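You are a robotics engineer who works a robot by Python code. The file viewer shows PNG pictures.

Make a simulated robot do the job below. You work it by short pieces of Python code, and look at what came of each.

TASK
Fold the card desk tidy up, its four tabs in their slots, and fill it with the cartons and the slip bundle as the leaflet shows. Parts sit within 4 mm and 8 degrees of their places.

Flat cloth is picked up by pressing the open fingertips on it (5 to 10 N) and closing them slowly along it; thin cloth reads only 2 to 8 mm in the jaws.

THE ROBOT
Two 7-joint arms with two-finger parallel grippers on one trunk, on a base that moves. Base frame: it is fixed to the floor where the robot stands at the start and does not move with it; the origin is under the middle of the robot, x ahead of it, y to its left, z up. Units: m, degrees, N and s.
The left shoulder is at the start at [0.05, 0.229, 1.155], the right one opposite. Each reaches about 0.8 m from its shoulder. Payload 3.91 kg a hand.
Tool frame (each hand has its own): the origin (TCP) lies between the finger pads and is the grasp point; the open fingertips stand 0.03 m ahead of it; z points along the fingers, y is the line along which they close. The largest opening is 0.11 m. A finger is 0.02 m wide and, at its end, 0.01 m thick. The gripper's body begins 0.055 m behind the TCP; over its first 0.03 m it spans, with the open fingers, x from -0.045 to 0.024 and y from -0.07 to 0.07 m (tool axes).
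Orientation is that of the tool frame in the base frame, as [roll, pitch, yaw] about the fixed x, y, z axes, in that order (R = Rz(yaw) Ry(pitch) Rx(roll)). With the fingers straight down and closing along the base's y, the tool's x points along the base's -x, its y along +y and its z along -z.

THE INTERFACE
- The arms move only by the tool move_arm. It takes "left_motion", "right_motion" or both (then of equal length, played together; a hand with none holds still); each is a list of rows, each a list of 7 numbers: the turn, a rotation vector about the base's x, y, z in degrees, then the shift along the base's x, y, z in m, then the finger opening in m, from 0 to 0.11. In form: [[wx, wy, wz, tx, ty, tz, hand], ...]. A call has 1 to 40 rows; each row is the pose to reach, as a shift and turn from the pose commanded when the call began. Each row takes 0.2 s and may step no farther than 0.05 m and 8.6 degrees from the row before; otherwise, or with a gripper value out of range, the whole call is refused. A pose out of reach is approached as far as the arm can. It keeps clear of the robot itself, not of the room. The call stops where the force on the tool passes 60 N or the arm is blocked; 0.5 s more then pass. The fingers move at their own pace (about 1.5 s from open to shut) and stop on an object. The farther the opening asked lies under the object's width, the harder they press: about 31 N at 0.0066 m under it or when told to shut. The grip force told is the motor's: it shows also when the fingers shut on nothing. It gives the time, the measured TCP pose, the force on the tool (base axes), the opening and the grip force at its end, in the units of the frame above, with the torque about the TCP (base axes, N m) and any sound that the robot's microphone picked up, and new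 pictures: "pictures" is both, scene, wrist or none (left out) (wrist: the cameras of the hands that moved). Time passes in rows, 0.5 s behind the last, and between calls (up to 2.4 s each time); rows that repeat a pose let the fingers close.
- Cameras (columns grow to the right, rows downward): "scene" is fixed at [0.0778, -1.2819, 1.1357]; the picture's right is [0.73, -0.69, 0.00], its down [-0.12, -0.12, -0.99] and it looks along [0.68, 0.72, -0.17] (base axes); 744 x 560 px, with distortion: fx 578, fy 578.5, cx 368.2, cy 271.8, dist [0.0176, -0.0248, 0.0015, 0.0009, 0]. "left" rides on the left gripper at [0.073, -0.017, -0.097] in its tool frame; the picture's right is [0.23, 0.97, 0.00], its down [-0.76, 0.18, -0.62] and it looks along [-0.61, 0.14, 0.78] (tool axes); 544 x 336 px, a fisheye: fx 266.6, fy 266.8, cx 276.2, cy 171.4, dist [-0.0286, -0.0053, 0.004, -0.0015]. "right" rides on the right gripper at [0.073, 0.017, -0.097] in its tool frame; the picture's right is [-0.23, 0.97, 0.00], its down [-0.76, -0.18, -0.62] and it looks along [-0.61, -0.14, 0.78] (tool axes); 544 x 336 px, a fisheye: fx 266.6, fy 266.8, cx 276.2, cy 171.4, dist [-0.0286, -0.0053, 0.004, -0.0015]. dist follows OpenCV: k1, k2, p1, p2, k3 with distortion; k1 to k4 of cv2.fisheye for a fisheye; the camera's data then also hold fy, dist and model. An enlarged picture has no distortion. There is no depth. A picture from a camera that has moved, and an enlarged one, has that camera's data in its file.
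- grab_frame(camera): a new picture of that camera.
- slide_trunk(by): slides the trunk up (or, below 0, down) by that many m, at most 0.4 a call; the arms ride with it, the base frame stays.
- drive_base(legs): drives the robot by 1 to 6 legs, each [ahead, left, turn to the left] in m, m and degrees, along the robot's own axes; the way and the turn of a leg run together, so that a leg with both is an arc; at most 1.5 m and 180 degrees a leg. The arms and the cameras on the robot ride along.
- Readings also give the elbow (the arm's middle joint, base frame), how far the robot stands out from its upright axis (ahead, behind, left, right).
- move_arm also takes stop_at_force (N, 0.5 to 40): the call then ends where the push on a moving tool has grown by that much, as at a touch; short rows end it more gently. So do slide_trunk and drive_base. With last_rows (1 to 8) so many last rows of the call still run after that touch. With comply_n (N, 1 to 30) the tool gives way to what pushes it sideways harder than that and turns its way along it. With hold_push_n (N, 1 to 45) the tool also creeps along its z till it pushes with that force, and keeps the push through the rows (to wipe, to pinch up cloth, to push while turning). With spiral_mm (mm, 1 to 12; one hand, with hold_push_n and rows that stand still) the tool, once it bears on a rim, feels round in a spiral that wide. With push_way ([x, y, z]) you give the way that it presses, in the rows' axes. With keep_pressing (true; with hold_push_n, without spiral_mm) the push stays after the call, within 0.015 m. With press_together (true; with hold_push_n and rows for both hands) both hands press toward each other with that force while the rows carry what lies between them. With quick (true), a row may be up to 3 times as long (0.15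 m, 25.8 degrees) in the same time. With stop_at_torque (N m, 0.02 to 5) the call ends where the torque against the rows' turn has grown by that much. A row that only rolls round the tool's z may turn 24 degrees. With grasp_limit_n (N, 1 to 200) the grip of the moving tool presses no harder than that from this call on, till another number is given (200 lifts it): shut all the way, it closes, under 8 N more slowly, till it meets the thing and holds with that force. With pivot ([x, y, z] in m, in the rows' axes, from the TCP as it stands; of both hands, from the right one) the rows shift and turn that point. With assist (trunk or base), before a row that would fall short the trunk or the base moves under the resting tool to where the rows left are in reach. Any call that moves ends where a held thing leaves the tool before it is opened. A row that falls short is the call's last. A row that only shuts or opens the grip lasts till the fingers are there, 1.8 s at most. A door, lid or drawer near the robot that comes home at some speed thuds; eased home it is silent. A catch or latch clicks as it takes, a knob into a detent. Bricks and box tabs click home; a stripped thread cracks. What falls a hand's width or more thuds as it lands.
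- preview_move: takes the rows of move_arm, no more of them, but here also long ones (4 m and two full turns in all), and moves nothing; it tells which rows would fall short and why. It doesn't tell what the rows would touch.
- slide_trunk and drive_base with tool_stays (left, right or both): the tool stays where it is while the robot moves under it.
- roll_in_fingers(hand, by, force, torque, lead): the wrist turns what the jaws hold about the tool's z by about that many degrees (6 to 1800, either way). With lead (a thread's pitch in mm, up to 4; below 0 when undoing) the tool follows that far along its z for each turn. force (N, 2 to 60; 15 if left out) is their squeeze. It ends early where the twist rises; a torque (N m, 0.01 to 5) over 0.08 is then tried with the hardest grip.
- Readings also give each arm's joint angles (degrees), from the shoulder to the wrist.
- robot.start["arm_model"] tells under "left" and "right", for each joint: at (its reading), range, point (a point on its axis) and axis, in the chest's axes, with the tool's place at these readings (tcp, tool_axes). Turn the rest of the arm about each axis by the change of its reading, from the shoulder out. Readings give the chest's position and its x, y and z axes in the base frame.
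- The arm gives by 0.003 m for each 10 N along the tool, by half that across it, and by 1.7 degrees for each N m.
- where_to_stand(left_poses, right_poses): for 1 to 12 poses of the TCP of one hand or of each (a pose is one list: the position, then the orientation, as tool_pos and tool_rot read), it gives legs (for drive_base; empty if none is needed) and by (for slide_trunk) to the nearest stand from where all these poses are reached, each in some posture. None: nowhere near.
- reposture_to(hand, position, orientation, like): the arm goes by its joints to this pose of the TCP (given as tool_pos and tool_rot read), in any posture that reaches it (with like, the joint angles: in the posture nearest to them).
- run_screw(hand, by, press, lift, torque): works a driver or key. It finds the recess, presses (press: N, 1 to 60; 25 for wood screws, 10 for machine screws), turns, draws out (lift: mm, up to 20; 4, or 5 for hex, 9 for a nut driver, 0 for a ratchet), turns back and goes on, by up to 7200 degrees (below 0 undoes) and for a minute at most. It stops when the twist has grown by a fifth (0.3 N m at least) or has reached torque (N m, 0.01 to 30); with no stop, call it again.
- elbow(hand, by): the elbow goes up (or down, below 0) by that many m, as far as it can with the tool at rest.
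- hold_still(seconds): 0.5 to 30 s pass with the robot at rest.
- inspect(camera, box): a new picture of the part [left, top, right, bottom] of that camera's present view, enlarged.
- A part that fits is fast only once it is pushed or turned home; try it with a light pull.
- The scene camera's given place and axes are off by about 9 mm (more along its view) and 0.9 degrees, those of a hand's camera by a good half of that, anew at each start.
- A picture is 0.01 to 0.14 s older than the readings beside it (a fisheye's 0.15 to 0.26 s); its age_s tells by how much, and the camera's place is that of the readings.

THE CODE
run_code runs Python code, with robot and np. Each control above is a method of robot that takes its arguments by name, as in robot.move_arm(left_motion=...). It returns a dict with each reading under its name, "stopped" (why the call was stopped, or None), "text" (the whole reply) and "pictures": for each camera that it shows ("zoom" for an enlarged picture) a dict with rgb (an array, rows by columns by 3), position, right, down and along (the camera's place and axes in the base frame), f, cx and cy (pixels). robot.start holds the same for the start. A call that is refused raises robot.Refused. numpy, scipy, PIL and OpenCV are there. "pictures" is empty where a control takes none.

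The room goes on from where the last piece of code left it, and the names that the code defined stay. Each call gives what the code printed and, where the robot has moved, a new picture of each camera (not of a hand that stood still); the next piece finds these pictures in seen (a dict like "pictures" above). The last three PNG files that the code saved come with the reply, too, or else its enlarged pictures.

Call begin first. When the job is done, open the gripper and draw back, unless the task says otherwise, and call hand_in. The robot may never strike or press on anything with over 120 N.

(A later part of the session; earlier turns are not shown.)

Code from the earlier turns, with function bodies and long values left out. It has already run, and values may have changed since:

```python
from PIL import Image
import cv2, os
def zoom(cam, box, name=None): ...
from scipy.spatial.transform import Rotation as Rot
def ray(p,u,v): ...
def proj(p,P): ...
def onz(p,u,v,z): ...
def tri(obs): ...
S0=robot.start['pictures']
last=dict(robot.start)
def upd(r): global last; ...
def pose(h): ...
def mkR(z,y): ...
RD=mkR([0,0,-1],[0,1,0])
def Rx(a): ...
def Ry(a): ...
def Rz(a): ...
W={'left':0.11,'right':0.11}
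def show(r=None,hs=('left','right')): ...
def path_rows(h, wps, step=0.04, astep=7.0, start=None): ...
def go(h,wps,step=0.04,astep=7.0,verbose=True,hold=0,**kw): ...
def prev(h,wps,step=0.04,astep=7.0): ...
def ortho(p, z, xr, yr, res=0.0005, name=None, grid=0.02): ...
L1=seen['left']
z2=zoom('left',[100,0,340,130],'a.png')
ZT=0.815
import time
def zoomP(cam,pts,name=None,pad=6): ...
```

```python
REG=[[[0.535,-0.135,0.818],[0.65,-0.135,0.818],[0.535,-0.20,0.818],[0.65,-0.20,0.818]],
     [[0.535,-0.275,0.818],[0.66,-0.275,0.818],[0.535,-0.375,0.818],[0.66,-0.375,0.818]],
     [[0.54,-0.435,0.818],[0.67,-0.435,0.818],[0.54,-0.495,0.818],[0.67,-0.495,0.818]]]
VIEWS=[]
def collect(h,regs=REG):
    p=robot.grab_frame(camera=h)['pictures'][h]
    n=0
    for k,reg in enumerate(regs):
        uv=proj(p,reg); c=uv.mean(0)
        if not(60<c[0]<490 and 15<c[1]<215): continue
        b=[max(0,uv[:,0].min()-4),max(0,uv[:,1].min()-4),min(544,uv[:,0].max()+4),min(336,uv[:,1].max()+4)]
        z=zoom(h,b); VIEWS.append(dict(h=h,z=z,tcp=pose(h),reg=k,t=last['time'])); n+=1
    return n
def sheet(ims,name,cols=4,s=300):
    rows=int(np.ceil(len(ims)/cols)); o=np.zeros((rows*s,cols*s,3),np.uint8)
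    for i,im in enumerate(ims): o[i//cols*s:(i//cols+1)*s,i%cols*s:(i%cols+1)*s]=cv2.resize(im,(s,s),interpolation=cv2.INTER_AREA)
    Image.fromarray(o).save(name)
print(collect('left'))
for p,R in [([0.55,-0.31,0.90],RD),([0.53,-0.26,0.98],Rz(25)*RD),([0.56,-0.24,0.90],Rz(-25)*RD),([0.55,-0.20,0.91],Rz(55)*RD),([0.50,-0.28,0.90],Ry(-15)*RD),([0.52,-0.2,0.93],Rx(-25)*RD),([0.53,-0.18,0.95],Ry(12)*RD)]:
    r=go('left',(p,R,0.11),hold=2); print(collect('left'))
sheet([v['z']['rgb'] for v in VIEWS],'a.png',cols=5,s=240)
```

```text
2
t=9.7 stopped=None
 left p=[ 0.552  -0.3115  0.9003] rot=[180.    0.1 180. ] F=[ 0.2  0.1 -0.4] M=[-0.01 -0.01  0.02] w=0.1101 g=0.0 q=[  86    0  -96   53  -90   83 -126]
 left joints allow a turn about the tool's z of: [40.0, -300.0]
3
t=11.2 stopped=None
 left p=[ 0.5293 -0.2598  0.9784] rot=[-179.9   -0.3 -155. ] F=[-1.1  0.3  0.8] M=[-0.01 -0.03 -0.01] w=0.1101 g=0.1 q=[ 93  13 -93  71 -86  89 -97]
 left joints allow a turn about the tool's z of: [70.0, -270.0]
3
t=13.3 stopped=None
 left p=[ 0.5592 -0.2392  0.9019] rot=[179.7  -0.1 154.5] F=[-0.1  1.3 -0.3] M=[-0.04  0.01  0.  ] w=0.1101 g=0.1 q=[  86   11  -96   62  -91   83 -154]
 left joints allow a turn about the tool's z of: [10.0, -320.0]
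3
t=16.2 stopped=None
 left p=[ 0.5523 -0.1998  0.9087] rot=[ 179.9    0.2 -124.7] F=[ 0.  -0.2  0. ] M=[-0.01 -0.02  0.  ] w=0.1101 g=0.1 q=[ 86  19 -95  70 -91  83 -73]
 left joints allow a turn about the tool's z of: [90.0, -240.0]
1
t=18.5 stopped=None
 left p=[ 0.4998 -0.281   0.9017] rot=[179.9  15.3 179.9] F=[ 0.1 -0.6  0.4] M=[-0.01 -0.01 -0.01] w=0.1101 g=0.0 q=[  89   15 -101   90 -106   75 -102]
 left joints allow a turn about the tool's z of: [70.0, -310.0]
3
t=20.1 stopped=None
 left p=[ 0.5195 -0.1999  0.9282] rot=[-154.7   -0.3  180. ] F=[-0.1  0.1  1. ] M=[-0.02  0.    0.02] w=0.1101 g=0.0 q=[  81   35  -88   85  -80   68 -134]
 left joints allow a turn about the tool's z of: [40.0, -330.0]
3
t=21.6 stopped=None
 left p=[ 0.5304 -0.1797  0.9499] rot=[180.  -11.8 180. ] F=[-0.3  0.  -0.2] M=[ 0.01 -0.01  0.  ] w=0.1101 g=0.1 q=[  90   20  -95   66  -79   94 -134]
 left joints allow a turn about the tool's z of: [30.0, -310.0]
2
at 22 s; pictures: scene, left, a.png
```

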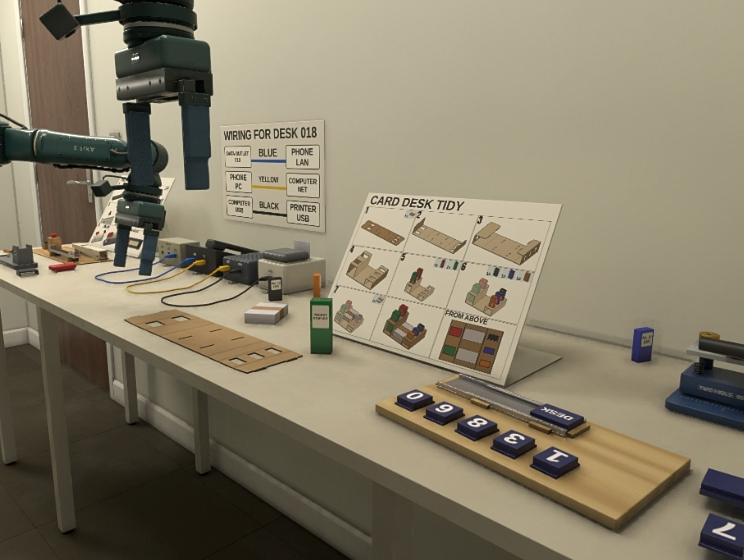

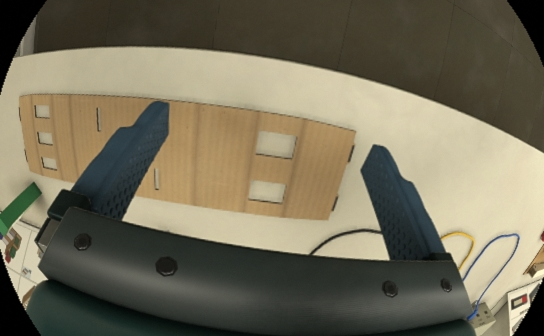

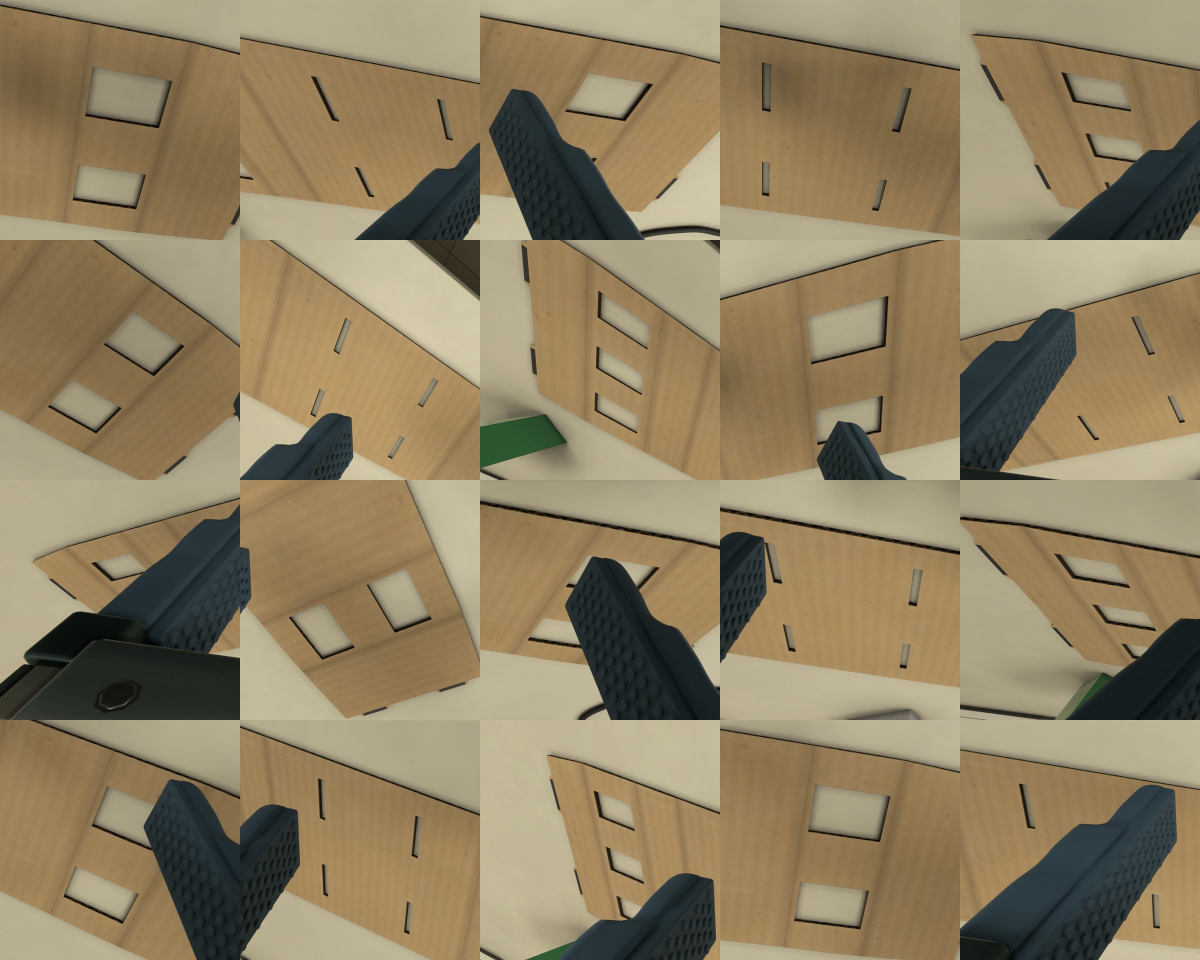

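```python
go('left',([0.42,0.02,1.02],RD,0.11))
n0=len(VIEWS)
go('right',([0.50,-0.50,1.02],RD,0.11))
for p,R in [([0.56,-0.46,0.90],RD),([0.55,-0.33,0.90],RD),([0.53,-0.33,0.98],Rz(-25)*RD),([0.55,-0.40,0.90],Rz(25)*RD),([0.54,-0.43,0.91],Rz(-55)*RD),([0.50,-0.33,0.90],Ry(-15)*RD),([0.52,-0.42,0.93],Rx(25)*RD),([0.53,-0.44,0.95],Ry(12)*RD)]:
    r=go('right',(p,R,0.11),hold=2); print(collect('right'))
sheet([v['z']['rgb'] for v in VIEWS[n0:]],'a.png',cols=5,s=240)
```

```text
t=23.2 stopped=None
 left p=[0.4197 0.0216 1.0201] rot=[-179.9    0.  -179.9] F=[0.3 0.1 0.2] M=[ 0.01 -0.03  0.  ] w=0.1101 g=0.1 q=[ 101   66  -93  110  -84   95 -136]
 left joints allow a turn about the tool's z of: [30.0, -310.0]
t=25.3 stopped=None
 right p=[ 0.5005 -0.4999  1.0216] rot=[180.    0.  179.9] F=[ 0.2 -1.  -0.7] M=[ 0.    0.01 -0.03] w=0.1099 g=0.0 q=[ -54  147   47   92  -60   70 -138]
 right joints allow a turn about the tool's z of: [310.0, -40.0]
t=26.3 stopped=None
 right p=[ 0.5187 -0.4872  0.9795] rot=[180.   0. 180.] F=[-0.3  0.4  0.2] M=[ 0.01  0.05 -0.03] w=0.1099 g=0.1 q=[ -66  147   55   87  -67   72 -136]
 right hand out of reach, approached as far as the arm can: row 2 (row 2: joint 1, 2 at its end (1 is at the shoulder); short by 0.023 m and 0.0 degrees) | right joints allow a turn about the tool's z of: [300.0, -30.0]
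2
t=26.9 stopped=None
 right p=[ 0.5192 -0.4875  0.9788] rot=[180.    0.  179.9] F=[-1.1  0.  -0.2] M=[0.02 0.03 0.  ] w=0.1099 g=0.0 q=[ -67  147   57   87  -69   72 -135]
 right hand out of reach, approached as far as the arm can: row 1 (row 1: joint 1, 2 at its end (1 is at the shoulder); short by 0.035 m and 0.0 degrees) | right joints allow a turn about the tool's z of: [300.0, -30.0]
2
t=27.3 stopped=None
 right p=[ 0.5166 -0.4844  0.9792] rot=[179.5   0.4 179.9] F=[-0.2  0.9  0.2] M=[0.01 0.01 0.  ] w=0.1099 g=0.0 q=[ -67  147   57   88  -69   72 -135]
 right hand out of reach, approached as far as the arm can: row 1 (row 1: joint 1, 2 at its end (1 is at the shoulder); short by 0.039 m and 6.0 degrees) | right joints allow a turn about the tool's z of: [300.0, -30.0]
2
t=27.6 stopped=None
 right p=[ 0.5167 -0.4845  0.9794] rot=[179.5   0.4 179.9] F=[-0.6  0.1  0.6] M=[ 0.   -0.01  0.02] w=0.1099 g=0.1 q=[ -67  146   57   88  -69   72 -135]
 right hand out of reach, approached as far as the arm can: row 1 (row 1: joint 1, 2 at its end (1 is at the shoulder); short by 0.03 m and 6.0 degrees) | right joints allow a turn about the tool's z of: [300.0, -30.0]
2
t=28.2 stopped=None
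 right p=[ 0.5172 -0.4849  0.977 ] rot=[179.6   0.4 178.8] F=[ 0.1  0.5 -0.2] M=[-0.02  0.01 -0.01] w=0.1099 g=0.2 q=[ -67  147   57   88  -69   71 -133]
 right hand out of reach, approached as far as the arm can: row 1 (row 1: joint 1, 2 at its end (1 is at the shoulder); short by 0.01 m and 6.0 degrees) | right joints allow a turn about the tool's z of: [300.0, -30.0]
2
t=28.6 stopped=None
 right p=[ 0.5157 -0.481   0.9762] rot=[179.7   1.1 178.7] F=[ 0.3  0.6 -0.5] M=[-0.02 -0.01 -0.01] w=0.1099 g=0.1 q=[ -67  147   56   89  -70   70 -132]
 right hand out of reach, approached as far as the arm can: row 1 (row 1: joint 1, 2 at its end (1 is at the shoulder); short by 0.03 m and 2.0 degrees) | right joints allow a turn about the tool's z of: [300.0, -40.0]
2
t=29.4 stopped=None
 right p=[ 0.5166 -0.4662  0.9634] rot=[172.7   0.6 179.1] F=[-0.2 -0.3 -0.6] M=[-0.01  0.   -0.01] w=0.1099 g=0.0 q=[ -67  146   55   88  -64   64 -136]
 right hand out of reach, approached as far as the arm can: row 2 (row 2: joint 1, 2 at its end (1 is at the shoulder); short by 0.02 m and 6.0 degrees) | right joints allow a turn about the tool's z of: [300.0, -30.0]
3
t=29.8 stopped=None
 right p=[ 0.5139 -0.4678  0.9653] rot=[172.7   0.6 179.1] F=[0.1 0.  0. ] M=[ 0.    0.01 -0.02] w=0.1099 g=0.1 q=[ -67  146   55   89  -64   64 -136]
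 right hand out of reach, approached as far as the arm can: row 1 (row 1: joint 1, 2 at its end (1 is at the shoulder); short by 0.011 m and 5.0 degrees) | right joints allow a turn about the tool's z of: [300.0, -30.0]
3
at 30 s; pictures: scene, right, left, a.png
```

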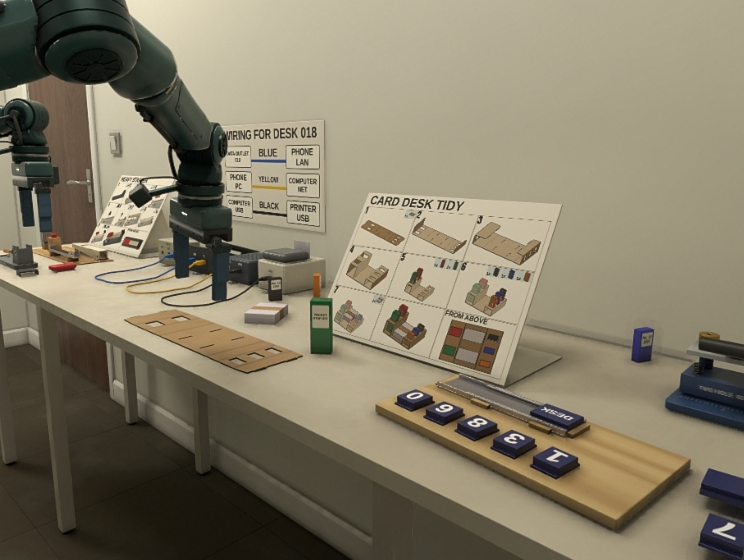

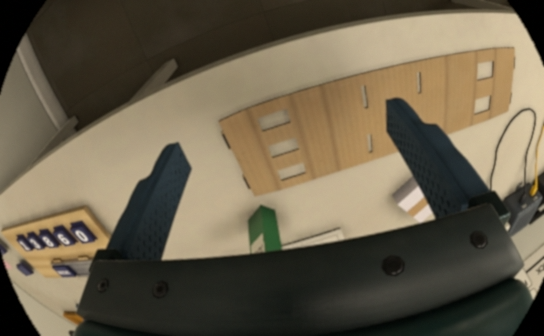

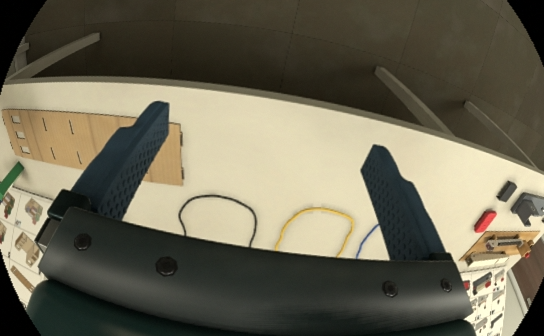

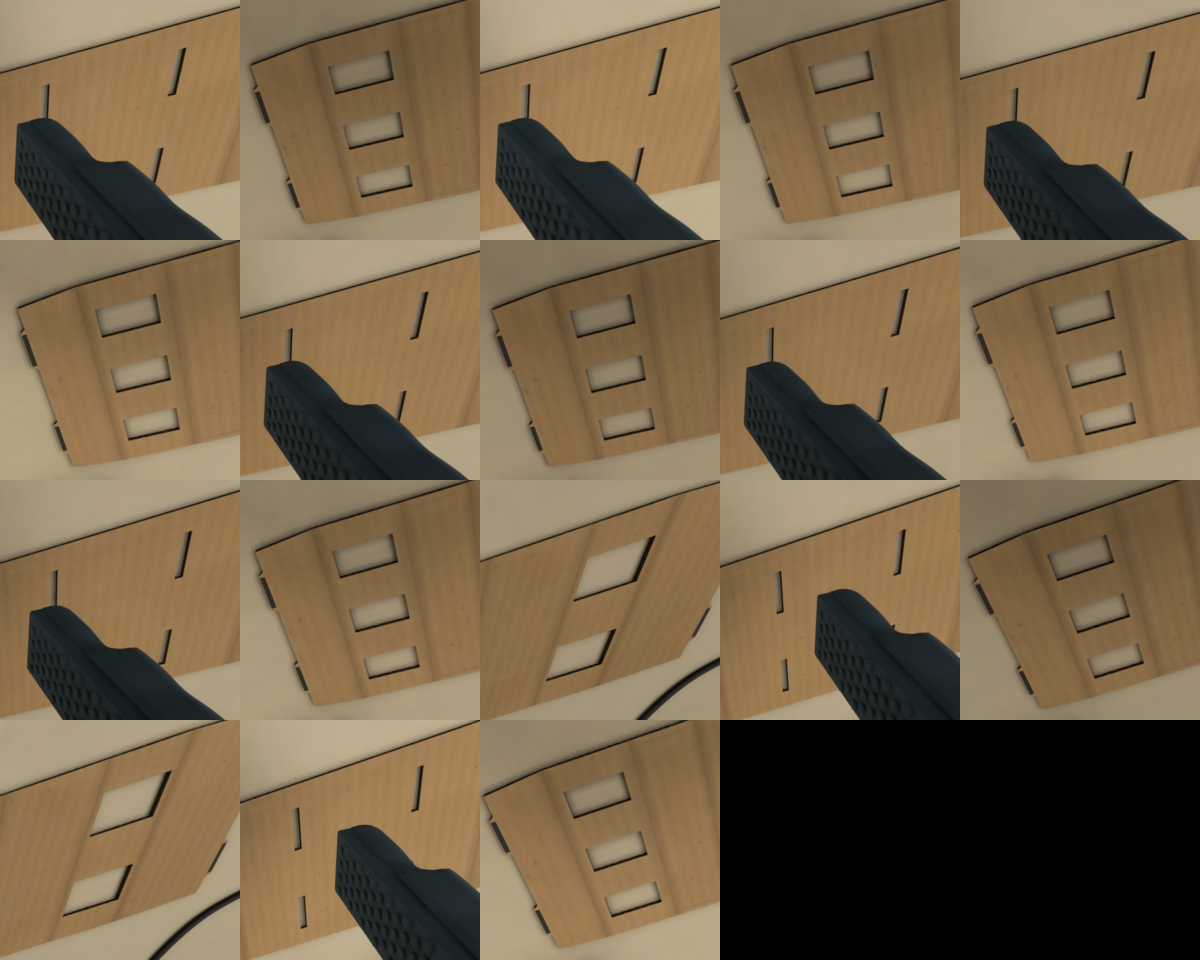

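```python
from scipy.optimize import least_squares
AM=robot.start['arm_model']
def fk(h,q,chest=None,allpts=False):
    m=AM[h]; R=np.eye(3); t=np.zeros(3); pts=[]
    for i in range(7):
        a=np.array(m['axis'][i]);a=a/np.linalg.norm(a);p=np.array(m['point'][i])
        pts.append(R@p+t)
        Ri=cv2.Rodrigues(a*np.radians(q[i]-m['at'][i]))[0]
        t=R@(p-Ri@p)+t; R=R@Ri
    P=R@np.array(m['tcp'])+t; Rt=R@np.array(m['tool_axes']).T
    c,A=chest or (np.array(last['chest position']),np.array(last['chest axes']).T)
    if allpts: return [A@x+c for x in pts+[P]]
    return A@P+c, Rot.from_matrix(A@Rt)
def ik(h,p,R,q0,chest=None,reg=2e-5):
    rg=np.array(AM[h]['range']); q0=np.clip(np.array(q0,float),rg[:,0]+3.1,rg[:,1]-3.1)
    def f(q):
        P,Q=fk(h,q,chest); return np.r_[P-p,0.2*(Q*R.inv()).as_rotvec(),reg*(q-q0)]
    s=least_squares(f,q0,bounds=(rg[:,0]+3,rg[:,1]-3),x_scale=30)
    return s.x,np.linalg.norm(s.fun[:6])
for h in ('left','right'):
    P,Q=fk(h,last[h+'_joint angles']); print(P-pose(h)[0],np.degrees((Q*pose(h)[1].inv()).as_rotvec()))
for q0 in ([90,40,93,90,-90,85,130],[90,40,93,90,90,85,130],[90,40,93,90,90,-85,-50],[90,40,93,90,-90,85,-130],[90,40,-93,90,90,85,130]):
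    q,e=ik('right',np.array([0.48,-0.50,1.02]),RD,q0); print(q.round(),round(e,4),fk('right',q,allpts=True)[3])
```

```text
[-0.0001  0.0013 -0.0003] [-0.027  -0.0356  0.1317]
[ 0.0014  0.0017 -0.0007] [-0.0704 -0.062   0.0269]
[129. -20. 144.  84.  49.  75. 144.] 0.0606 [ 0.2899 -0.4247  1.3272]
[129. -20. 144.  84.  49.  75. 144.] 0.0606 [ 0.2899 -0.4247  1.3273]
[  87.  -20.  144.    5.  161. -112.    9.] 0.2383 [ 0.3441 -0.4267  1.1227]
[ 129.  -20.  144.   84. -131.  -75.  -36.] 0.0607 [ 0.2898 -0.4247  1.3273]
[ 124.   32. -144.   75.  -31.   72.  169.] 0.1234 [ 0.2828 -0.6722  1.292 ]
at 30 s; pictures: none, as the robot has not moved
```

```python
rng=np.random.default_rng(0)
def margin(h,q):
    rg=np.array(AM[h]['range']); return float(np.min(np.minimum(q-rg[:,0],rg[:,1]-q)))
def ikall(h,p,R,n=30,chest=None,pr=True):
    rg=np.array(AM[h]['range']); out=[]
    for i in range(n):
        q,e=ik(h,np.array(p,float),R,rng.uniform(rg[:,0],rg[:,1]),chest,reg=2e-6)
        if e<0.001: out.append(q)
    out.sort(key=lambda q:-margin(h,q))
    if pr:
        for q in out[:14]: print(q.round(),round(margin(h,q)),fk(h,q,chest,allpts=True)[3].round(3))
    return out
t0=time.time();o=ikall('right',[0.48,-0.50,1.02],RD,n=60);print(time.time()-t0)
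```

```text
[ 113.   43. -112.   97.  -74.   83. -130.] 32 [ 0.273 -0.716  1.243]
[ 111.   43. -109.   97.  -75.   84. -130.] 31 [ 0.275 -0.718  1.236]
[ 111.   43. -109.   97.  105.  -84.   50.] 31 [ 0.275 -0.718  1.235]
[ 109.   44. -106.   97.  103.  -86.   51.] 29 [ 0.275 -0.72   1.228]
[ 106.   44. -102.   97.  -78.   88. -129.] 27 [ 0.277 -0.722  1.218]
[104.  45. -99.  97. 100. -90.  52.] 25 [ 0.278 -0.723  1.208]
[101.  45. -95.  97.  98. -92.  52.] 23 [ 0.28  -0.724  1.197]
[ 91.  45. -82.  97.  92. -99.  53.] 16 [ 0.284 -0.723  1.162]
[ 128.   35. -133.   97.  119.  -70.   44.] 14 [ 0.264 -0.687  1.304]
[  83.   43.  -70.   97.  -94.  105. -128.] 10 [ 0.288 -0.717  1.131]
[-60. 140.  59.  97. 111. -77.  48.] 6 [ 0.27  -0.706  1.27 ]
[ -60.  140.   59.   97.  -69.   77. -132.] 6 [ 0.27  -0.707  1.268]
[ -53.  144.   48.   97.  -62.   71. -135.] 3 [ 0.265 -0.691  1.299]
[-53. 144.  48.  97. 118. -71.  45.] 3 [ 0.265 -0.69   1.3  ]
21.68942356109619
at 30 s; pictures: none, as the robot has not moved
```

```python
def go(h,wps,step=0.04,astep=7.0,verbose=True,hold=0,strict=True,**kw):
    if isinstance(wps,tuple): wps=[wps]
    rows=path_rows(h,wps,step,astep)
    rows+= [rows[-1]]*hold
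    assert len(rows)<=40,len(rows)
    r=upd(robot.move_arm(**{h+'_motion':rows},**kw)); W[h]=rows[-1][6]
    bad=('out of reach' in r['text']) or (r['stopped'] and 'stop_at_force' not in kw)
    if verbose or bad: show(r,(h,))
    if strict and bad: raise RuntimeError('move fell short')
    return r
def repost(h,p,R,like=None):
    kw=dict(like=[float(x) for x in like]) if like is not None else {}
    r=upd(robot.reposture_to(hand=h,position=[float(x) for x in p],orientation=[float(x) for x in R.as_euler('xyz',degrees=True)],**kw)); show(r,(h,)); return r
go('right',([0.38,-0.66,1.10],RD,0.11))
repost('right',[0.38,-0.62,1.10],RD,[108,65,-98,105,-78,95,-135])
```

```text
t=31.7 stopped=None
 right p=[ 0.3805 -0.6562  1.0958] rot=[179.8   0.2 179.8] F=[-0.8 -0.1 -0.9] M=[0.01 0.05 0.  ] w=0.1099 g=0.0 q=[ -32  109   47  111  -70   96 -146]
 right joints allow a turn about the tool's z of: [340.0, -20.0]
t=36.8 stopped=None
 right p=[ 0.3799 -0.6191  1.0992] rot=[179.8  -0.3 179.8] F=[-0.3 -0.6  0.3] M=[-0.02 -0.02 -0.03] w=0.1099 g=0.1 q=[ 110   71  -88  113  -75  106 -135]
at 37 s; pictures: scene, right
```

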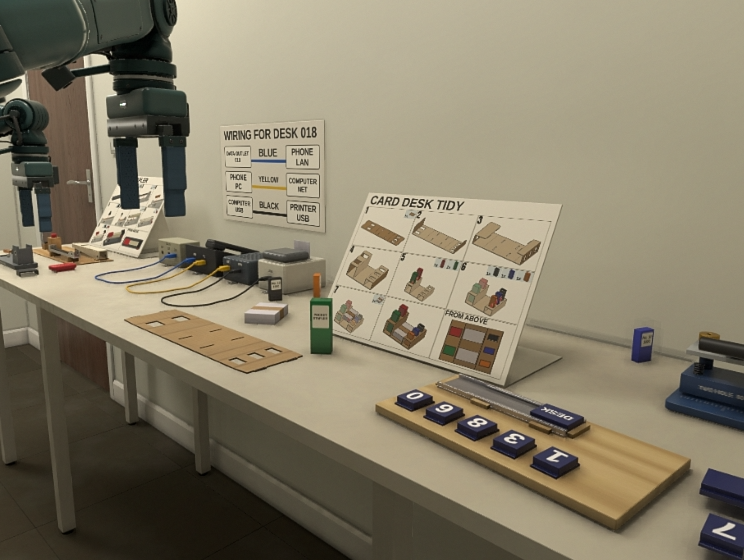

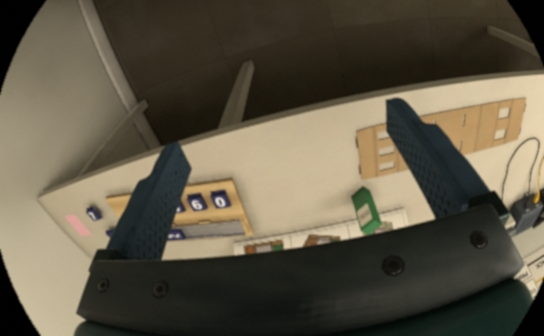

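```python
VIEWS=VIEWS[:n0+2]+VIEWS[-3:]
n1=len(VIEWS)
go('right',([0.50,-0.50,1.02],RD,0.11))
for p,R in [([0.56,-0.46,0.90],RD),([0.55,-0.33,0.90],RD),([0.53,-0.33,0.98],Rz(-25)*RD),([0.55,-0.40,0.90],Rz(20)*RD),([0.54,-0.43,0.91],Rz(-55)*RD),([0.50,-0.33,0.90],Ry(-15)*RD),([0.52,-0.42,0.93],Rx(25)*RD),([0.53,-0.44,0.95],Ry(12)*RD)]:
    r=go('right',(p,R,0.11),hold=2,verbose=False); print(collect('right'),np.round(last['right_joint angles']))
sheet([v['z']['rgb'] for v in VIEWS[n1:]],'a.png',cols=5,s=240)
```

```text
t=38.4 stopped=None
 right p=[ 0.501  -0.5042  1.0215] rot=[-179.9    0.   179.9] F=[0.2 0.2 0. ] M=[0.04 0.   0.04] w=0.1099 g=0.1 q=[ 100   42  -94   91  -83   92 -131]
 right joints allow a turn about the tool's z of: [300.0, -40.0]
2 [  88.   28.  -99.   72.  -89.   80. -136.]
3 [  87.   10.  -98.   64.  -89.   81. -126.]
3 [ 96.  14. -96.  72. -84.  87. -96.]
3 [  88.   21.  -98.   71.  -89.   81. -150.]
1 [ 89.  27. -99.  77. -89.  81. -75.]
3 [  90.   19. -104.   93. -105.   73. -102.]
3 [  84.   39.  -90.   86.  -76.   68. -138.]
2 [  92.   25.  -98.   69.  -78.   93. -136.]
at 53 s; pictures: scene, right, a.png
```

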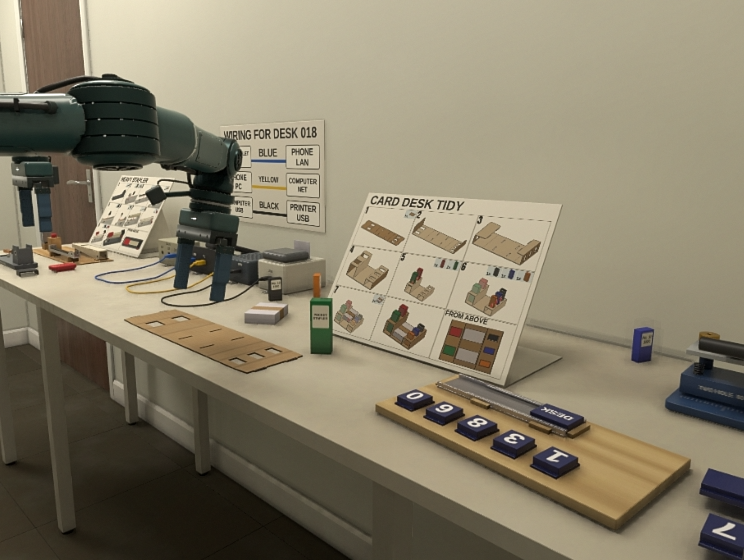

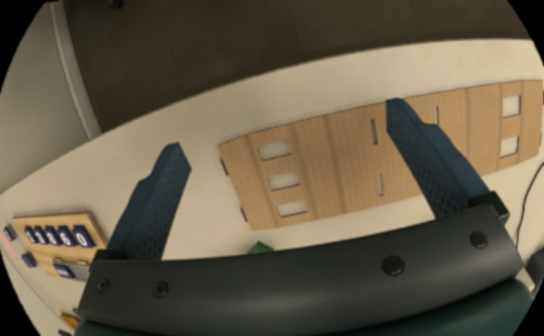

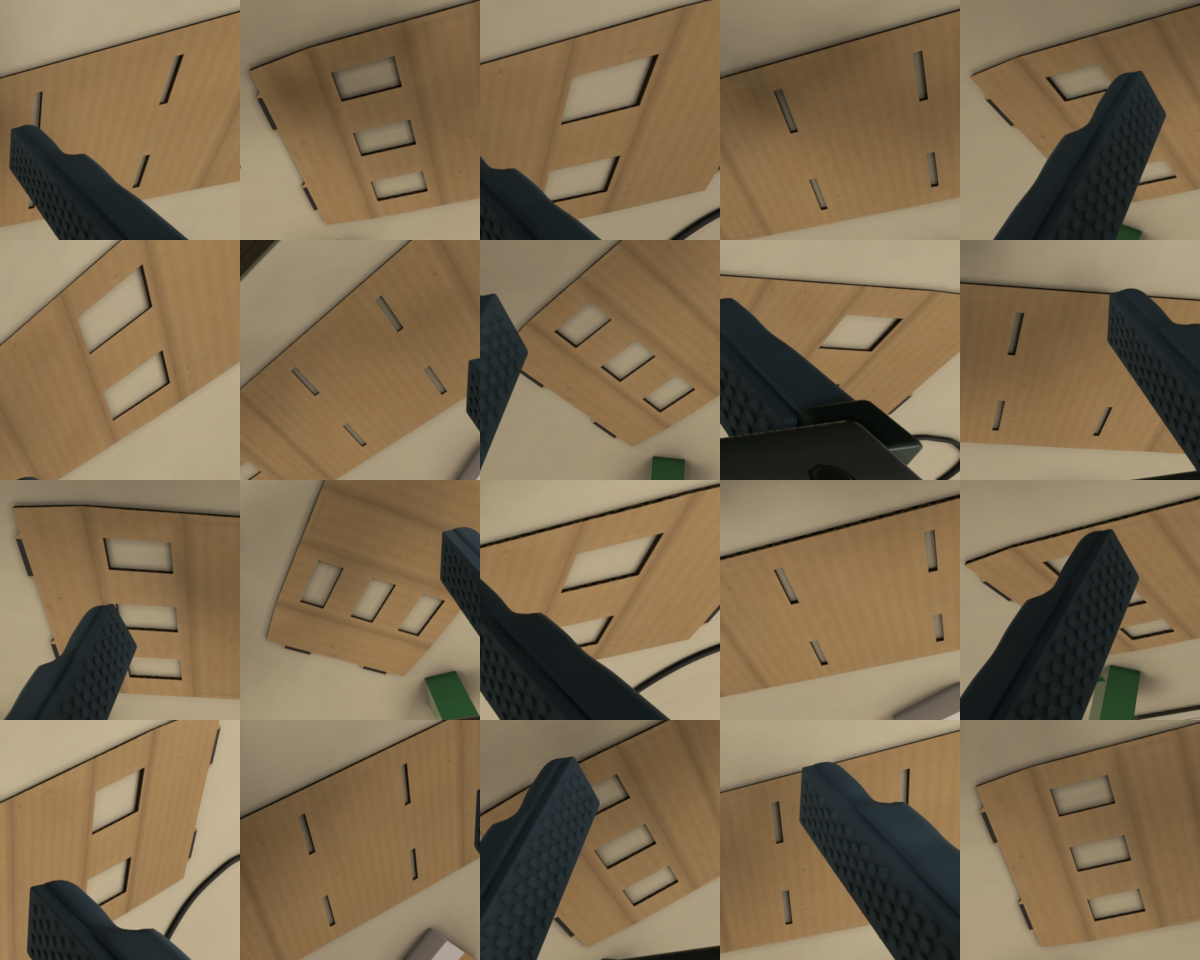

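```python
def tanmask(im):
    f=cv2.GaussianBlur(im.astype(np.float32),(0,0),0.7)
    r,g,b=f[...,0],f[...,1],f[...,2]
    s=(r-b)/(r+1)
    m=(s>0.33)&(r>g*1.10)
    ref=cv2.GaussianBlur(r*m,(0,0),12)/(cv2.GaussianBlur(m.astype(np.float32),(0,0),12)+1e-3)
    return (m&(r>0.6*ref)).astype(np.uint8)
def holes(z,zt=0.818):
    m=tanmask(z['rgb']); m=cv2.morphologyEx(m,cv2.MORPH_OPEN,np.ones((3,3),np.uint8))
    n,lab,st,cen=cv2.connectedComponentsWithStats(1-m,connectivity=4); out=[]
    for i in range(1,n):
        x,y,w,h,a=st[i]
        if a<150 or x==0 or y==0 or x+w>=m.shape[1] or y+h>=m.shape[0]: continue
        from skimage import measure
        out.append(lab==i)
    return out
def holes(z):
    m=tanmask(z['rgb']); m=cv2.morphologyEx(m,cv2.MORPH_OPEN,np.ones((3,3),np.uint8))
    n,lab,st,cen=cv2.connectedComponentsWithStats(1-m,connectivity=4); out=[]
    for i in range(1,n):
        x,y,w,h,a=st[i]
        if a<150 or x==0 or y==0 or x+w>=m.shape[1] or y+h>=m.shape[0]: continue
        big=cv2.resize((lab==i).astype(np.float32),None,fx=4,fy=4,interpolation=cv2.INTER_LINEAR)>0.5
        c=max(cv2.findContours(big.astype(np.uint8),cv2.RETR_EXTERNAL,cv2.CHAIN_APPROX_NONE)[0],key=len)[:,0,:]
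        out.append(((c+0.5)/4-0.5)[::6])
    return out
def rays(p,uv):
    uv=np.atleast_2d(uv)
    d=np.outer((uv[:,0]-p['cx'])/p['f'],p['right'])+np.outer((uv[:,1]-p['cy'])/p.get('fy',p['f']),p['down'])+np.array(p['along'])
    return d
def onzs(p,uv,z):
    d=rays(p,uv); o=np.array(p['position']); return o+d*((z-o[2])/d[:,2])[:,None]
for v in VIEWS:
    v['holes']=[]
    for c in holes(v['z']):
        P=onzs(v['z'],c,0.818)[:,:2]
        (cx,cy),(w,h),a=cv2.minAreaRect((P*1000).astype(np.float32))
        v['holes'].append((c,cx,cy,max(w,h),min(w,h)))
    print(v['h'],v['reg'],[tuple(np.round(x[1:],1).tolist()) for x in v['holes']])
```

```text
left 0 [(566.7, -164.5, 36.8, 25.0), (620.2, -161.9, 36.8, 25.0)]
left 1 [(572.3, -357.2, 26.7, 4.6), (568.8, -285.9, 26.7, 4.6), (633.4, -354.2, 26.7, 4.5)]
left 0 [(565.2, -169.4, 36.9, 24.9)]
left 1 [(570.6, -361.7, 26.7, 4.4), (567.2, -290.6, 26.7, 4.7), (631.6, -358.8, 26.7, 4.4), (628.1, -287.7, 26.7, 4.7)]
left 2 [(570.5, -460.2, 31.0, 16.4)]
left 0 [(567.3, -167.9, 37.3, 25.3), (621.4, -165.4, 37.4, 25.2)]
left 1 [(573.1, -363.2, 27.2, 4.6), (569.6, -291.0, 27.2, 4.6), (635.1, -360.1, 27.1, 4.6), (631.4, -288.0, 27.1, 4.6)]
left 2 [(573.2, -463.2, 31.6, 16.6), (609.0, -461.3, 31.5, 16.6), (644.7, -459.4, 31.5, 16.7)]
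left 0 [(564.9, -163.2, 37.0, 25.0)]
left 1 [(566.9, -284.6, 26.7, 4.6), (627.8, -281.5, 26.7, 4.7), (631.1, -352.5, 26.6, 4.6)]
left 2 []
left 0 [(569.9, -167.9, 37.1, 25.1), (623.6, -165.4, 37.0, 25.0)]
left 0 []
left 1 [(560.4, -289.9, 26.3, 4.5), (622.9, -357.3, 26.2, 4.5), (620.4, -287.2, 26.4, 4.5)]
left 2 [(561.8, -456.3, 30.3, 16.0), (596.3, -454.6, 30.3, 16.0)]
left 0 [(620.4, -157.4, 37.2, 25.2)]
left 1 [(571.3, -354.7, 26.9, 4.6), (568.0, -282.7, 27.1, 4.6), (633.0, -351.6, 26.8, 4.6), (629.8, -279.6, 27.0, 4.7)]
left 2 [(571.0, -453.8, 31.3, 16.5), (606.5, -451.9, 31.3, 16.5)]
left 0 [(569.7, -165.5, 37.3, 25.3), (623.9, -163.1, 37.3, 25.2)]
left 1 [(574.5, -360.3, 27.2, 4.7), (633.2, -285.3, 27.0, 4.7)]
right 1 [(562.2, -289.5, 26.9, 4.5)]
right 2 [(565.6, -461.9, 31.2, 16.2), (601.3, -460.2, 31.2, 16.2), (637.0, -458.5, 31.1, 16.2)]
right 0 [(560.7, -165.7, 37.3, 25.2), (615.2, -163.3, 37.4, 25.1)]
right 1 [(562.8, -289.3, 27.1, 4.5), (566.3, -362.0, 27.0, 4.5), (628.6, -359.1, 26.8, 4.5)]
right 2 [(566.5, -462.4, 31.4, 16.4), (602.5, -460.8, 31.4, 16.3), (638.5, -459.0, 31.4, 16.3)]
right 1 [(563.6, -290.2, 26.5, 4.4), (624.6, -287.5, 26.3, 4.3)]
right 2 [(566.9, -460.2, 30.8, 16.0), (602.1, -458.5, 30.8, 16.0), (637.3, -456.9, 30.8, 15.9)]
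right 0 [(563.0, -161.4, 37.2, 25.0)]
right 1 [(565.2, -284.1, 26.8, 4.4), (568.8, -356.4, 26.7, 4.4), (626.9, -281.1, 26.6, 4.4), (630.5, -353.4, 26.6, 4.3)]
right 2 []
right 0 [(564.8, -156.6, 37.4, 25.2), (619.1, -154.2, 37.4, 25.0)]
right 1 [(567.0, -280.3, 26.9, 4.2), (629.1, -277.4, 26.6, 4.3), (570.5, -353.0, 26.8, 4.2), (632.5, -349.8, 26.6, 4.1)]
right 2 [(570.3, -453.1, 31.2, 16.3), (606.2, -451.2, 31.2, 16.3), (642.0, -449.3, 31.1, 16.2)]
right 0 [(561.0, -166.0, 36.9, 24.9)]
right 1 [(566.7, -360.0, 26.8, 4.4), (628.3, -357.2, 26.6, 4.4), (624.7, -285.3, 26.5, 4.4)]
right 2 [(566.5, -459.9, 31.2, 16.3)]
right 2 [(573.7, -454.0, 30.4, 16.0), (609.0, -452.3, 30.5, 16.0), (644.2, -450.5, 30.5, 15.9)]
right 0 [(553.4, -165.6, 36.0, 24.2)]
right 1 [(556.8, -284.9, 26.0, 4.4), (560.7, -355.6, 26.1, 4.2), (617.0, -281.8, 25.9, 4.4), (621.1, -352.5, 26.0, 4.2)]
right 2 [(631.3, -449.7, 30.5, 15.7)]
right 0 [(559.8, -171.3, 36.8, 24.8)]
right 1 [(562.3, -292.9, 26.7, 4.3), (566.1, -364.8, 26.8, 4.3), (623.9, -290.1, 26.4, 4.4), (627.7, -361.9, 26.6, 4.4)]
right 2 [(602.3, -462.7, 31.0, 16.2), (637.9, -460.9, 31.1, 16.2)]
right 1 [(570.3, -359.8, 26.9, 4.5), (632.3, -356.9, 26.6, 4.4)]
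right 2 [(570.5, -459.8, 31.2, 16.2), (606.3, -457.9, 31.1, 16.3), (642.0, -456.1, 31.2, 16.1)]
at 53 s; pictures: none, as the robot has not moved
```

```python
# card frame: a across the card (about +x), s along it (about +y); origin in the middle of the 4 slots
rects0=np.array([[-0.027,0.1585,0.0250,0.037],[0.027,0.1585,0.025,0.037],
 [-0.0305,0.0357,0.0268,0.0045],[0.0305,0.0357,0.0268,0.0045],[-0.0305,-0.0357,0.0268,0.0045],[0.0305,-0.0357,0.0268,0.0045],
 [-0.0355,-0.136,0.0163,0.031],[0,-0.136,0.0163,0.031],[0.0355,-0.136,0.0163,0.031]])
c0=np.array([0.598,-0.322,np.radians(2.8),0.818])
def toCard(P,c):
    d=P[...,:2]-c[:2]; ca,sa=np.cos(c[2]),np.sin(c[2]); return np.stack([d[...,0]*ca+d[...,1]*sa,-d[...,0]*sa+d[...,1]*ca],-1)
def corr(p,e):
    B=np.stack([p['right'],p['down'],p['along']],1); u,_,vt=np.linalg.svd(B); B=u@vt
    B2=B@cv2.Rodrigues(np.array(e[3:6],float))[0]
    q=dict(p); q['position']=np.array(p['position'])+B@e[:3]; q['right'],q['down'],q['along']=B2.T; return q
obs=[]
for vi,v in enumerate(VIEWS):
    for c,cx,cy,w,h in v['holes']:
        uv=toCard(np.array([cx,cy])/1000,c0); k=np.argmin(np.linalg.norm(rects0[:,:2]-uv,axis=1))
        idx=np.linspace(0,len(c)-1,40).astype(int)
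        # assign each point to a side, from the outline itself
        P=toCard(onzs(v['z'],c[idx],0.818),c0)-uv; 
        hw=np.array([w,h])/2000 if rects0[k,2]>rects0[k,3] else np.array([h,w])/2000
        dd=hw-np.abs(P); ax=np.argmin(dd,1); keep=np.max(dd,1)>0.0008
        sg=np.sign(P[np.arange(len(P)),ax])
        obs.append((vi,k,c[idx][keep],ax[keep],sg[keep]))
def unpack(x):
    c=x[:4]; E={'left':x[4:10],'right':x[10:16]}; g=x[16:]
    rects=np.array([[-g[0],g[1],g[2],g[3]],[g[0],g[1],g[2],g[3]],[-g[4],g[5],g[6],g[7]],[g[4],g[5],g[6],g[7]],[-g[4],-g[5],g[6],g[7]],[g[4],-g[5],g[6],g[7]],[-g[8],g[9],g[10],g[11]],[0,g[9],g[10],g[11]],[g[8],g[9],g[10],g[11]]])
    return c,E,rects
def res(x,split=False):
    c,E,rects=unpack(x); out=[]; cams={}
    for vi,k,uv,ax,sg in obs:
        if vi not in cams: cams[vi]=corr(VIEWS[vi]['z'],E[VIEWS[vi]['h']])
        P=toCard(onzs(cams[vi],uv,c[3]),c)
        out.append((P[np.arange(len(P)),ax]-(rects[k,ax]+sg*rects[k,2+ax]/2))*1000)
    if split: return out
    return np.concatenate(out+[x[4:7]*100,x[10:13]*100,x[7:10]*50,x[13:16]*50])
x0=np.r_[c0,np.zeros(12),0.027,0.1585,0.025,0.037,0.0305,0.0357,0.0268,0.0045,0.0355,-0.136,0.0163,0.031]
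sol=least_squares(res,x0,x_scale=0.001,loss='soft_l1',f_scale=1.0)
c,E,rects=unpack(sol.x); print(c,np.degrees(c[2])); 
for h in E: print(h,E[h][:3]*1000,np.degrees(E[h][3:]))
print(rects*1000); print('rms',np.sqrt(np.mean(res(sol.x)**2)))
for (vi,k,uv,ax,sg),r_ in zip(obs,res(sol.x,True)):
    print(VIEWS[vi]['h'][0],VIEWS[vi]['t'],k,'%.1f %.1f'%(r_[ax==0].mean(),r_[ax==1].mean()),end=' | ')
```

```text
[ 0.6077 -0.3223  0.0411  0.8013] 2.357090230602526
left [ 0.9649 -2.2006  8.9028] [0.0664 0.2296 0.2604]
right [-1.7637 -1.9941 11.9853] [-0.2708 -0.03    0.4153]
[[ -28.198   164.2272   25.6479   38.2597]
 [  28.198   164.2272   25.6479   38.2597]
 [ -31.9431   37.225    27.3995    4.275 ]
 [  31.9431   37.225    27.3995    4.275 ]
 [ -31.9431  -37.225    27.3995    4.275 ]
 [  31.9431  -37.225    27.3995    4.275 ]
 [ -36.8733 -139.9847   16.4483   31.5221]
 [   0.     -139.9847   16.4483   31.5221]
 [  36.8733 -139.9847   16.4483   31.5221]]
rms 0.8279785531406916
l 8.4 0 0.7 -1.2 | l 8.4 1 0.3 -0.9 | l 8.4 4 1.3 -0.5 | l 8.4 2 1.1 -0.9 | l 8.4 5 1.1 0.1 | l 9.7 0 -0.0 0.7 | l 9.7 4 0.3 0.2 | l 9.7 2 0.2 0.3 | l 9.7 5 0.0 0.7 | l 9.7 3 0.1 0.6 | l 9.7 6 0.5 0.9 | l 11.2 0 -1.0 0.1 | l 11.2 1 -1.6 0.1 | l 11.2 4 -0.1 -0.0 | l 11.2 2 -0.5 -0.0 | l 11.2 5 -0.3 0.5 | l 11.2 3 -0.6 0.4 | l 11.2 6 0.4 0.2 | l 11.2 7 0.3 0.6 | l 11.2 8 0.1 1.1 | l 13.3 0 -0.0 0.4 | l 13.3 2 0.1 0.4 | l 13.3 3 -0.1 0.9 | l 13.3 5 -0.1 1.5 | l 16.2 0 -1.3 0.1 | l 16.2 1 -1.8 0.2 | l 18.5 2 0.4 -0.1 | l 18.5 5 -0.9 0.5 | l 18.5 3 0.0 0.0 | l 18.5 6 -1.2 2.0 | l 18.5 7 -1.9 2.4 | l 20.1 1 1.1 -0.8 | l 20.1 4 1.1 -1.1 | l 20.1 2 1.0 -1.3 | l 20.1 5 0.9 -0.6 | l 20.1 3 1.1 -0.8 | l 20.1 6 0.7 0.1 | l 20.1 7 0.5 0.6 | l 21.6 0 1.0 -2.2 | l 21.6 1 0.4 -2.1 | l 21.6 4 0.5 -1.1 | l 21.6 3 0.4 -1.3 |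 r 26.3 2 -0.8 -0.9 | r 26.3 6 -1.0 -0.9 | r 26.3 7 -1.0 -1.0 | r 26.3 8 -1.0 -1.0 | r 29.8 0 0.3 0.6 | r 29.8 1 0.2 0.7 | r 29.8 2 -0.0 0.1 | r 29.8 4 -0.1 -0.3 | r 29.8 5 0.4 -0.3 | r 29.8 6 -0.2 -0.7 | r 29.8 7 0.1 -0.7 | r 29.8 8 0.4 -0.7 | r 39.8 2 -0.2 -0.8 | r 39.8 3 -0.2 -0.7 | r 39.8 6 -0.5 -0.4 | r 39.8 7 -0.5 -0.5 | r 39.8 8 -0.6 -0.3 | r 41.5 0 0.9 0.8 | r 41.5 2 0.9 0.3 | r 41.5 4 1.0 -0.4 | r 41.5 3 1.4 0.5 | r 41.5 5 1.2 -0.2 | r 42.8 0 0.5 0.4 | r 42.8 1 0.1 0.5 | r 42.8 2 0.6 0.6 | r 42.8 3 0.6 0.6 | r 42.8 4 0.7 0.4 | r 42.8 5 0.6 0.5 | r 42.8 6 0.5 0.6 | r 42.8 7 0.6 0.8 | r 42.8 8 0.7 0.7 | r 44.8 0 0.2 2.8 | r 44.8 4 -0.1 1.9 | r 44.8 5 0.3 1.8 | r 44.8 3 0.4 2.4 | r 44.8 6 -0.4 1.2 | r 47.4 6 0.4 -0.7 | r 47.4 7 0.1 -0.8 | r 47.4 8 -0.1 -0.8 | r 49.7 0 -0.7 -0.5 | r 49.7 2 0.3 0.1 | r 49.7 4 0.6 -0.3 | r 49.7 3 0.6 0.4 | r 49.7 5 1.1 -0.0 | r 49.7 8 1.6 -0.0 | r 51.3 0 -1.2 -1.4 | r 51.3 2 -1.1 -0.3 | r 51.3 4 -0.9 -0.1 | r 51.3 3 -1.4 -0.4 | r 51.3 5 -1.1 -0.1 | r 51.3 7 -0.8 0.1 | r 51.3 8 -0.9 0.3 | r 52.7 4 0.1 -0.8 | r 52.7 5 0.0 -0.7 | r 52.7 6 0.2 -0.4 | r 52.7 7 0.1 -0.3 | r 52.7 8 0.0 -0.2 |
at 53 s; pictures: none, as the robot has not moved
```

```python
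FZ={}
def fingzoom(h,w,name=None):
    p,R=pose(h)
    pts=[p+R.apply([x,y,z]) for x in(-0.012,0.012) for y in(-w/2-0.012,w/2+0.012) for z in (0.0,0.035)]
    z=zoomP(h,pts,name,pad=2); FZ[(h,round(w,3))]=(z,pose(h),last[h+'_gripper_width']); return z
go('right',([0.52,-0.40,0.90],RD,0.11),hold=2)
fingzoom('right',0.11,'a.png')
go('right',(None,None,0.03),hold=2); fingzoom('right',0.03,'b.png')
go('right',(None,None,0.0),hold=2); fingzoom('right',0.0,'c.png')
go('right',([0.515,-0.36,0.865],RD,0.0))
r=go('right',([0.515,-0.36,0.825],RD,0.0),step=0.002,stop_at_force=3)
```

```text
t=53.6 stopped=None
 right p=[ 0.52   -0.3986  0.8979] rot=[ 179.7   -0.3 -179.9] F=[0.1 0.5 0.1] M=[-0.01  0.   -0.02] w=0.1099 g=0.2 q=[  90   25 -103   81  -87   78 -124]
 right joints allow a turn about the tool's z of: [310.0, -40.0]
t=55.4 stopped=None
 right p=[ 0.52   -0.3986  0.8984] rot=[ 179.6   -0.3 -179.9] F=[-0.3  0.6  0.1] M=[-0.02  0.01 -0.01] w=0.0303 g=0.1 q=[  90   25 -102   81  -87   78 -124]
 right joints allow a turn about the tool's z of: [310.0, -40.0]
t=56.6 stopped=None
 right p=[ 0.52   -0.3985  0.8984] rot=[ 179.6   -0.3 -179.9] F=[ 0.1 -0.7  0.7] M=[0.02 0.01 0.01] w=0.0001 g=22.1 q=[  90   25 -102   81  -87   78 -124]
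 right joints allow a turn about the tool's z of: [310.0, -40.0]
t=57.5 stopped=None
 right p=[ 0.5131 -0.3616  0.866 ] rot=[-179.7    0.2 -179.9] F=[ 0.  -0.2  0. ] M=[-0.02  0.    0.04] w=0.0001 g=22.1 q=[  87   19 -104   78  -90   75 -120]
 right joints allow a turn about the tool's z of: [290.0, -50.0]
t=62.1 stopped=stopped in row 21 (right hand): the force on the tool changed by as much as was asked; the commanded pose now lies on the row's line, as far along as the tool got
 right p=[ 0.5178 -0.3597  0.8295] rot=[ 179.9   -0.1 -179.8] F=[-0.6 -0.2  0.5] M=[-0.03  0.   -0.01] w=0.0001 g=21.3 q=[  83   17 -105   74  -92   72 -122]
 right joints allow a turn about the tool's z of: [290.0, -50.0] | stopped in row 21 (right hand): the force on the tool changed by as much as was asked; the commanded pose now lies on the row's line, as far along as the tool got
at 62 s; pictures: scene, right, a.png, b.png, c.png
```

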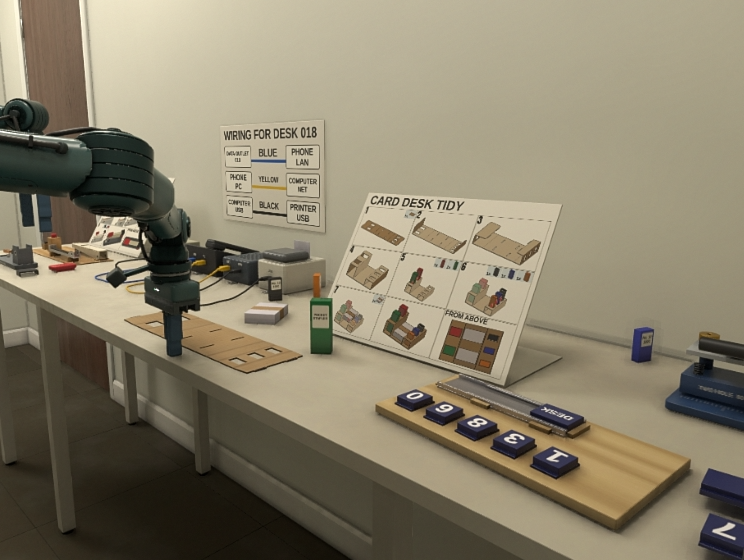

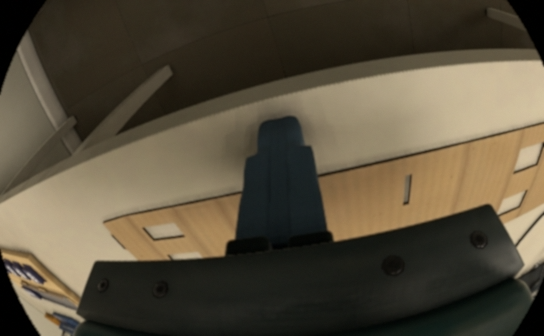

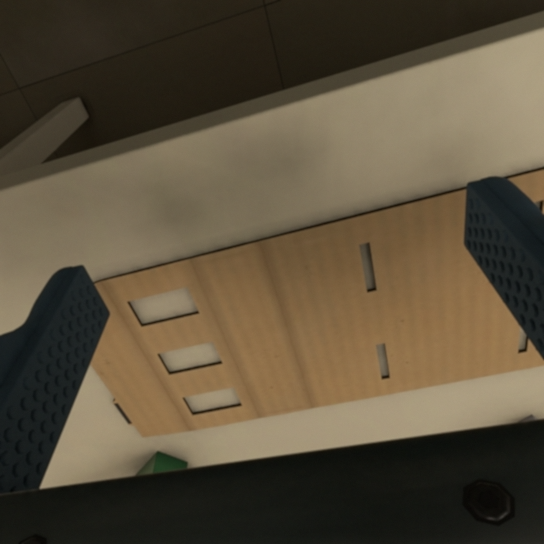

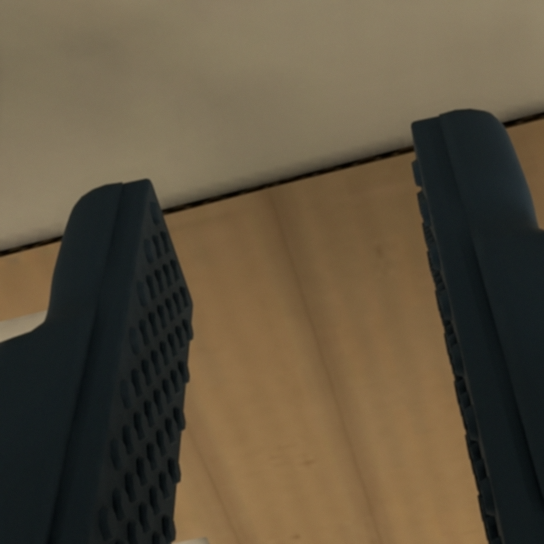

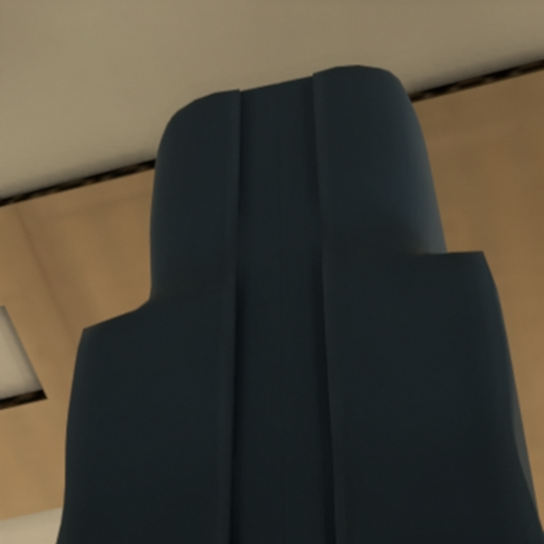

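```python
def chk(key,pts):
    z,(p,R),w=FZ[key]
    for EE in (np.zeros(6),E[key[0]]):
        zc=corr(z,EE)
        for (u,v),T in pts:
            o,d=ray(zc,u,v); o=R.inv().apply(o-p); d=R.inv().apply(d)
            print((o+d*(T[2]-o[2])/d[2])*1000,np.array(T)*1000)
        print()
chk(('right',0.11),[((468,183),(0.01,0.055,0.03)),((465,246),(-0.01,0.055,0.03)),((83,265),(0.01,-0.055,0.03)),((110,313),(-0.01,-0.055,0.03))])
chk(('right',0.03),[((411,123),(0.01,0.015,0.03)),((150,179),(0.01,-0.015,0.03)),((193,305),(-0.01,-0.015,0.03))])
r=upd(robot.hold_still(seconds=1)); show(r)
print(fk('right',last['right_joint angles'])[0],last['chest position'])
```

```text
[10.1388 62.7284 30.    ] [10. 55. 30.]
[-11.0624  62.8434  30.    ] [-10.  55.  30.]
[  9.6583 -58.1033  30.    ] [ 10. -55.  30.]
[-10.7204 -57.9259  30.    ] [-10. -55.  30.]

[ 8.9799 55.9414 30.    ] [10. 55. 30.]
[-10.6042  55.9699  30.    ] [-10.  55.  30.]
[  9.3693 -55.0674  30.    ] [ 10. -55.  30.]
[ -9.4023 -55.0773  30.    ] [-10. -55.  30.]

[10.1209 19.4019 30.    ] [10. 15. 30.]
[  9.9116 -15.1591  30.    ] [ 10. -15.  30.]
[-10.833  -15.0712  30.    ] [-10. -15.  30.]

[ 9.2626 16.0622 30.    ] [10. 15. 30.]
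[  9.3075 -15.6892  30.    ] [ 10. -15.  30.]
[ -9.8197 -15.7488  30.    ] [-10. -15.  30.]

t=63.1 stopped=None
 left p=[0.4203 0.0211 1.0196] rot=[179.8  -0.2 179.9] F=[ 0.  -0.8 -0.9] M=[ 0.01  0.02 -0.01] w=0.1101 g=0.0 q=[ 102   66  -94  110  -83   95 -136]
 right p=[ 0.5178 -0.3597  0.8295] rot=[ 179.9   -0.1 -179.9] F=[-0.8 -0.3  0.8] M=[ 0.    0.04 -0.04] w=0.0001 g=21.6 q=[  83   17 -105   74  -92   72 -122]
[ 0.5161 -0.3598  0.8283] [-0.0007, -0.2919, 1.1524]
at 63 s; pictures: scene
```

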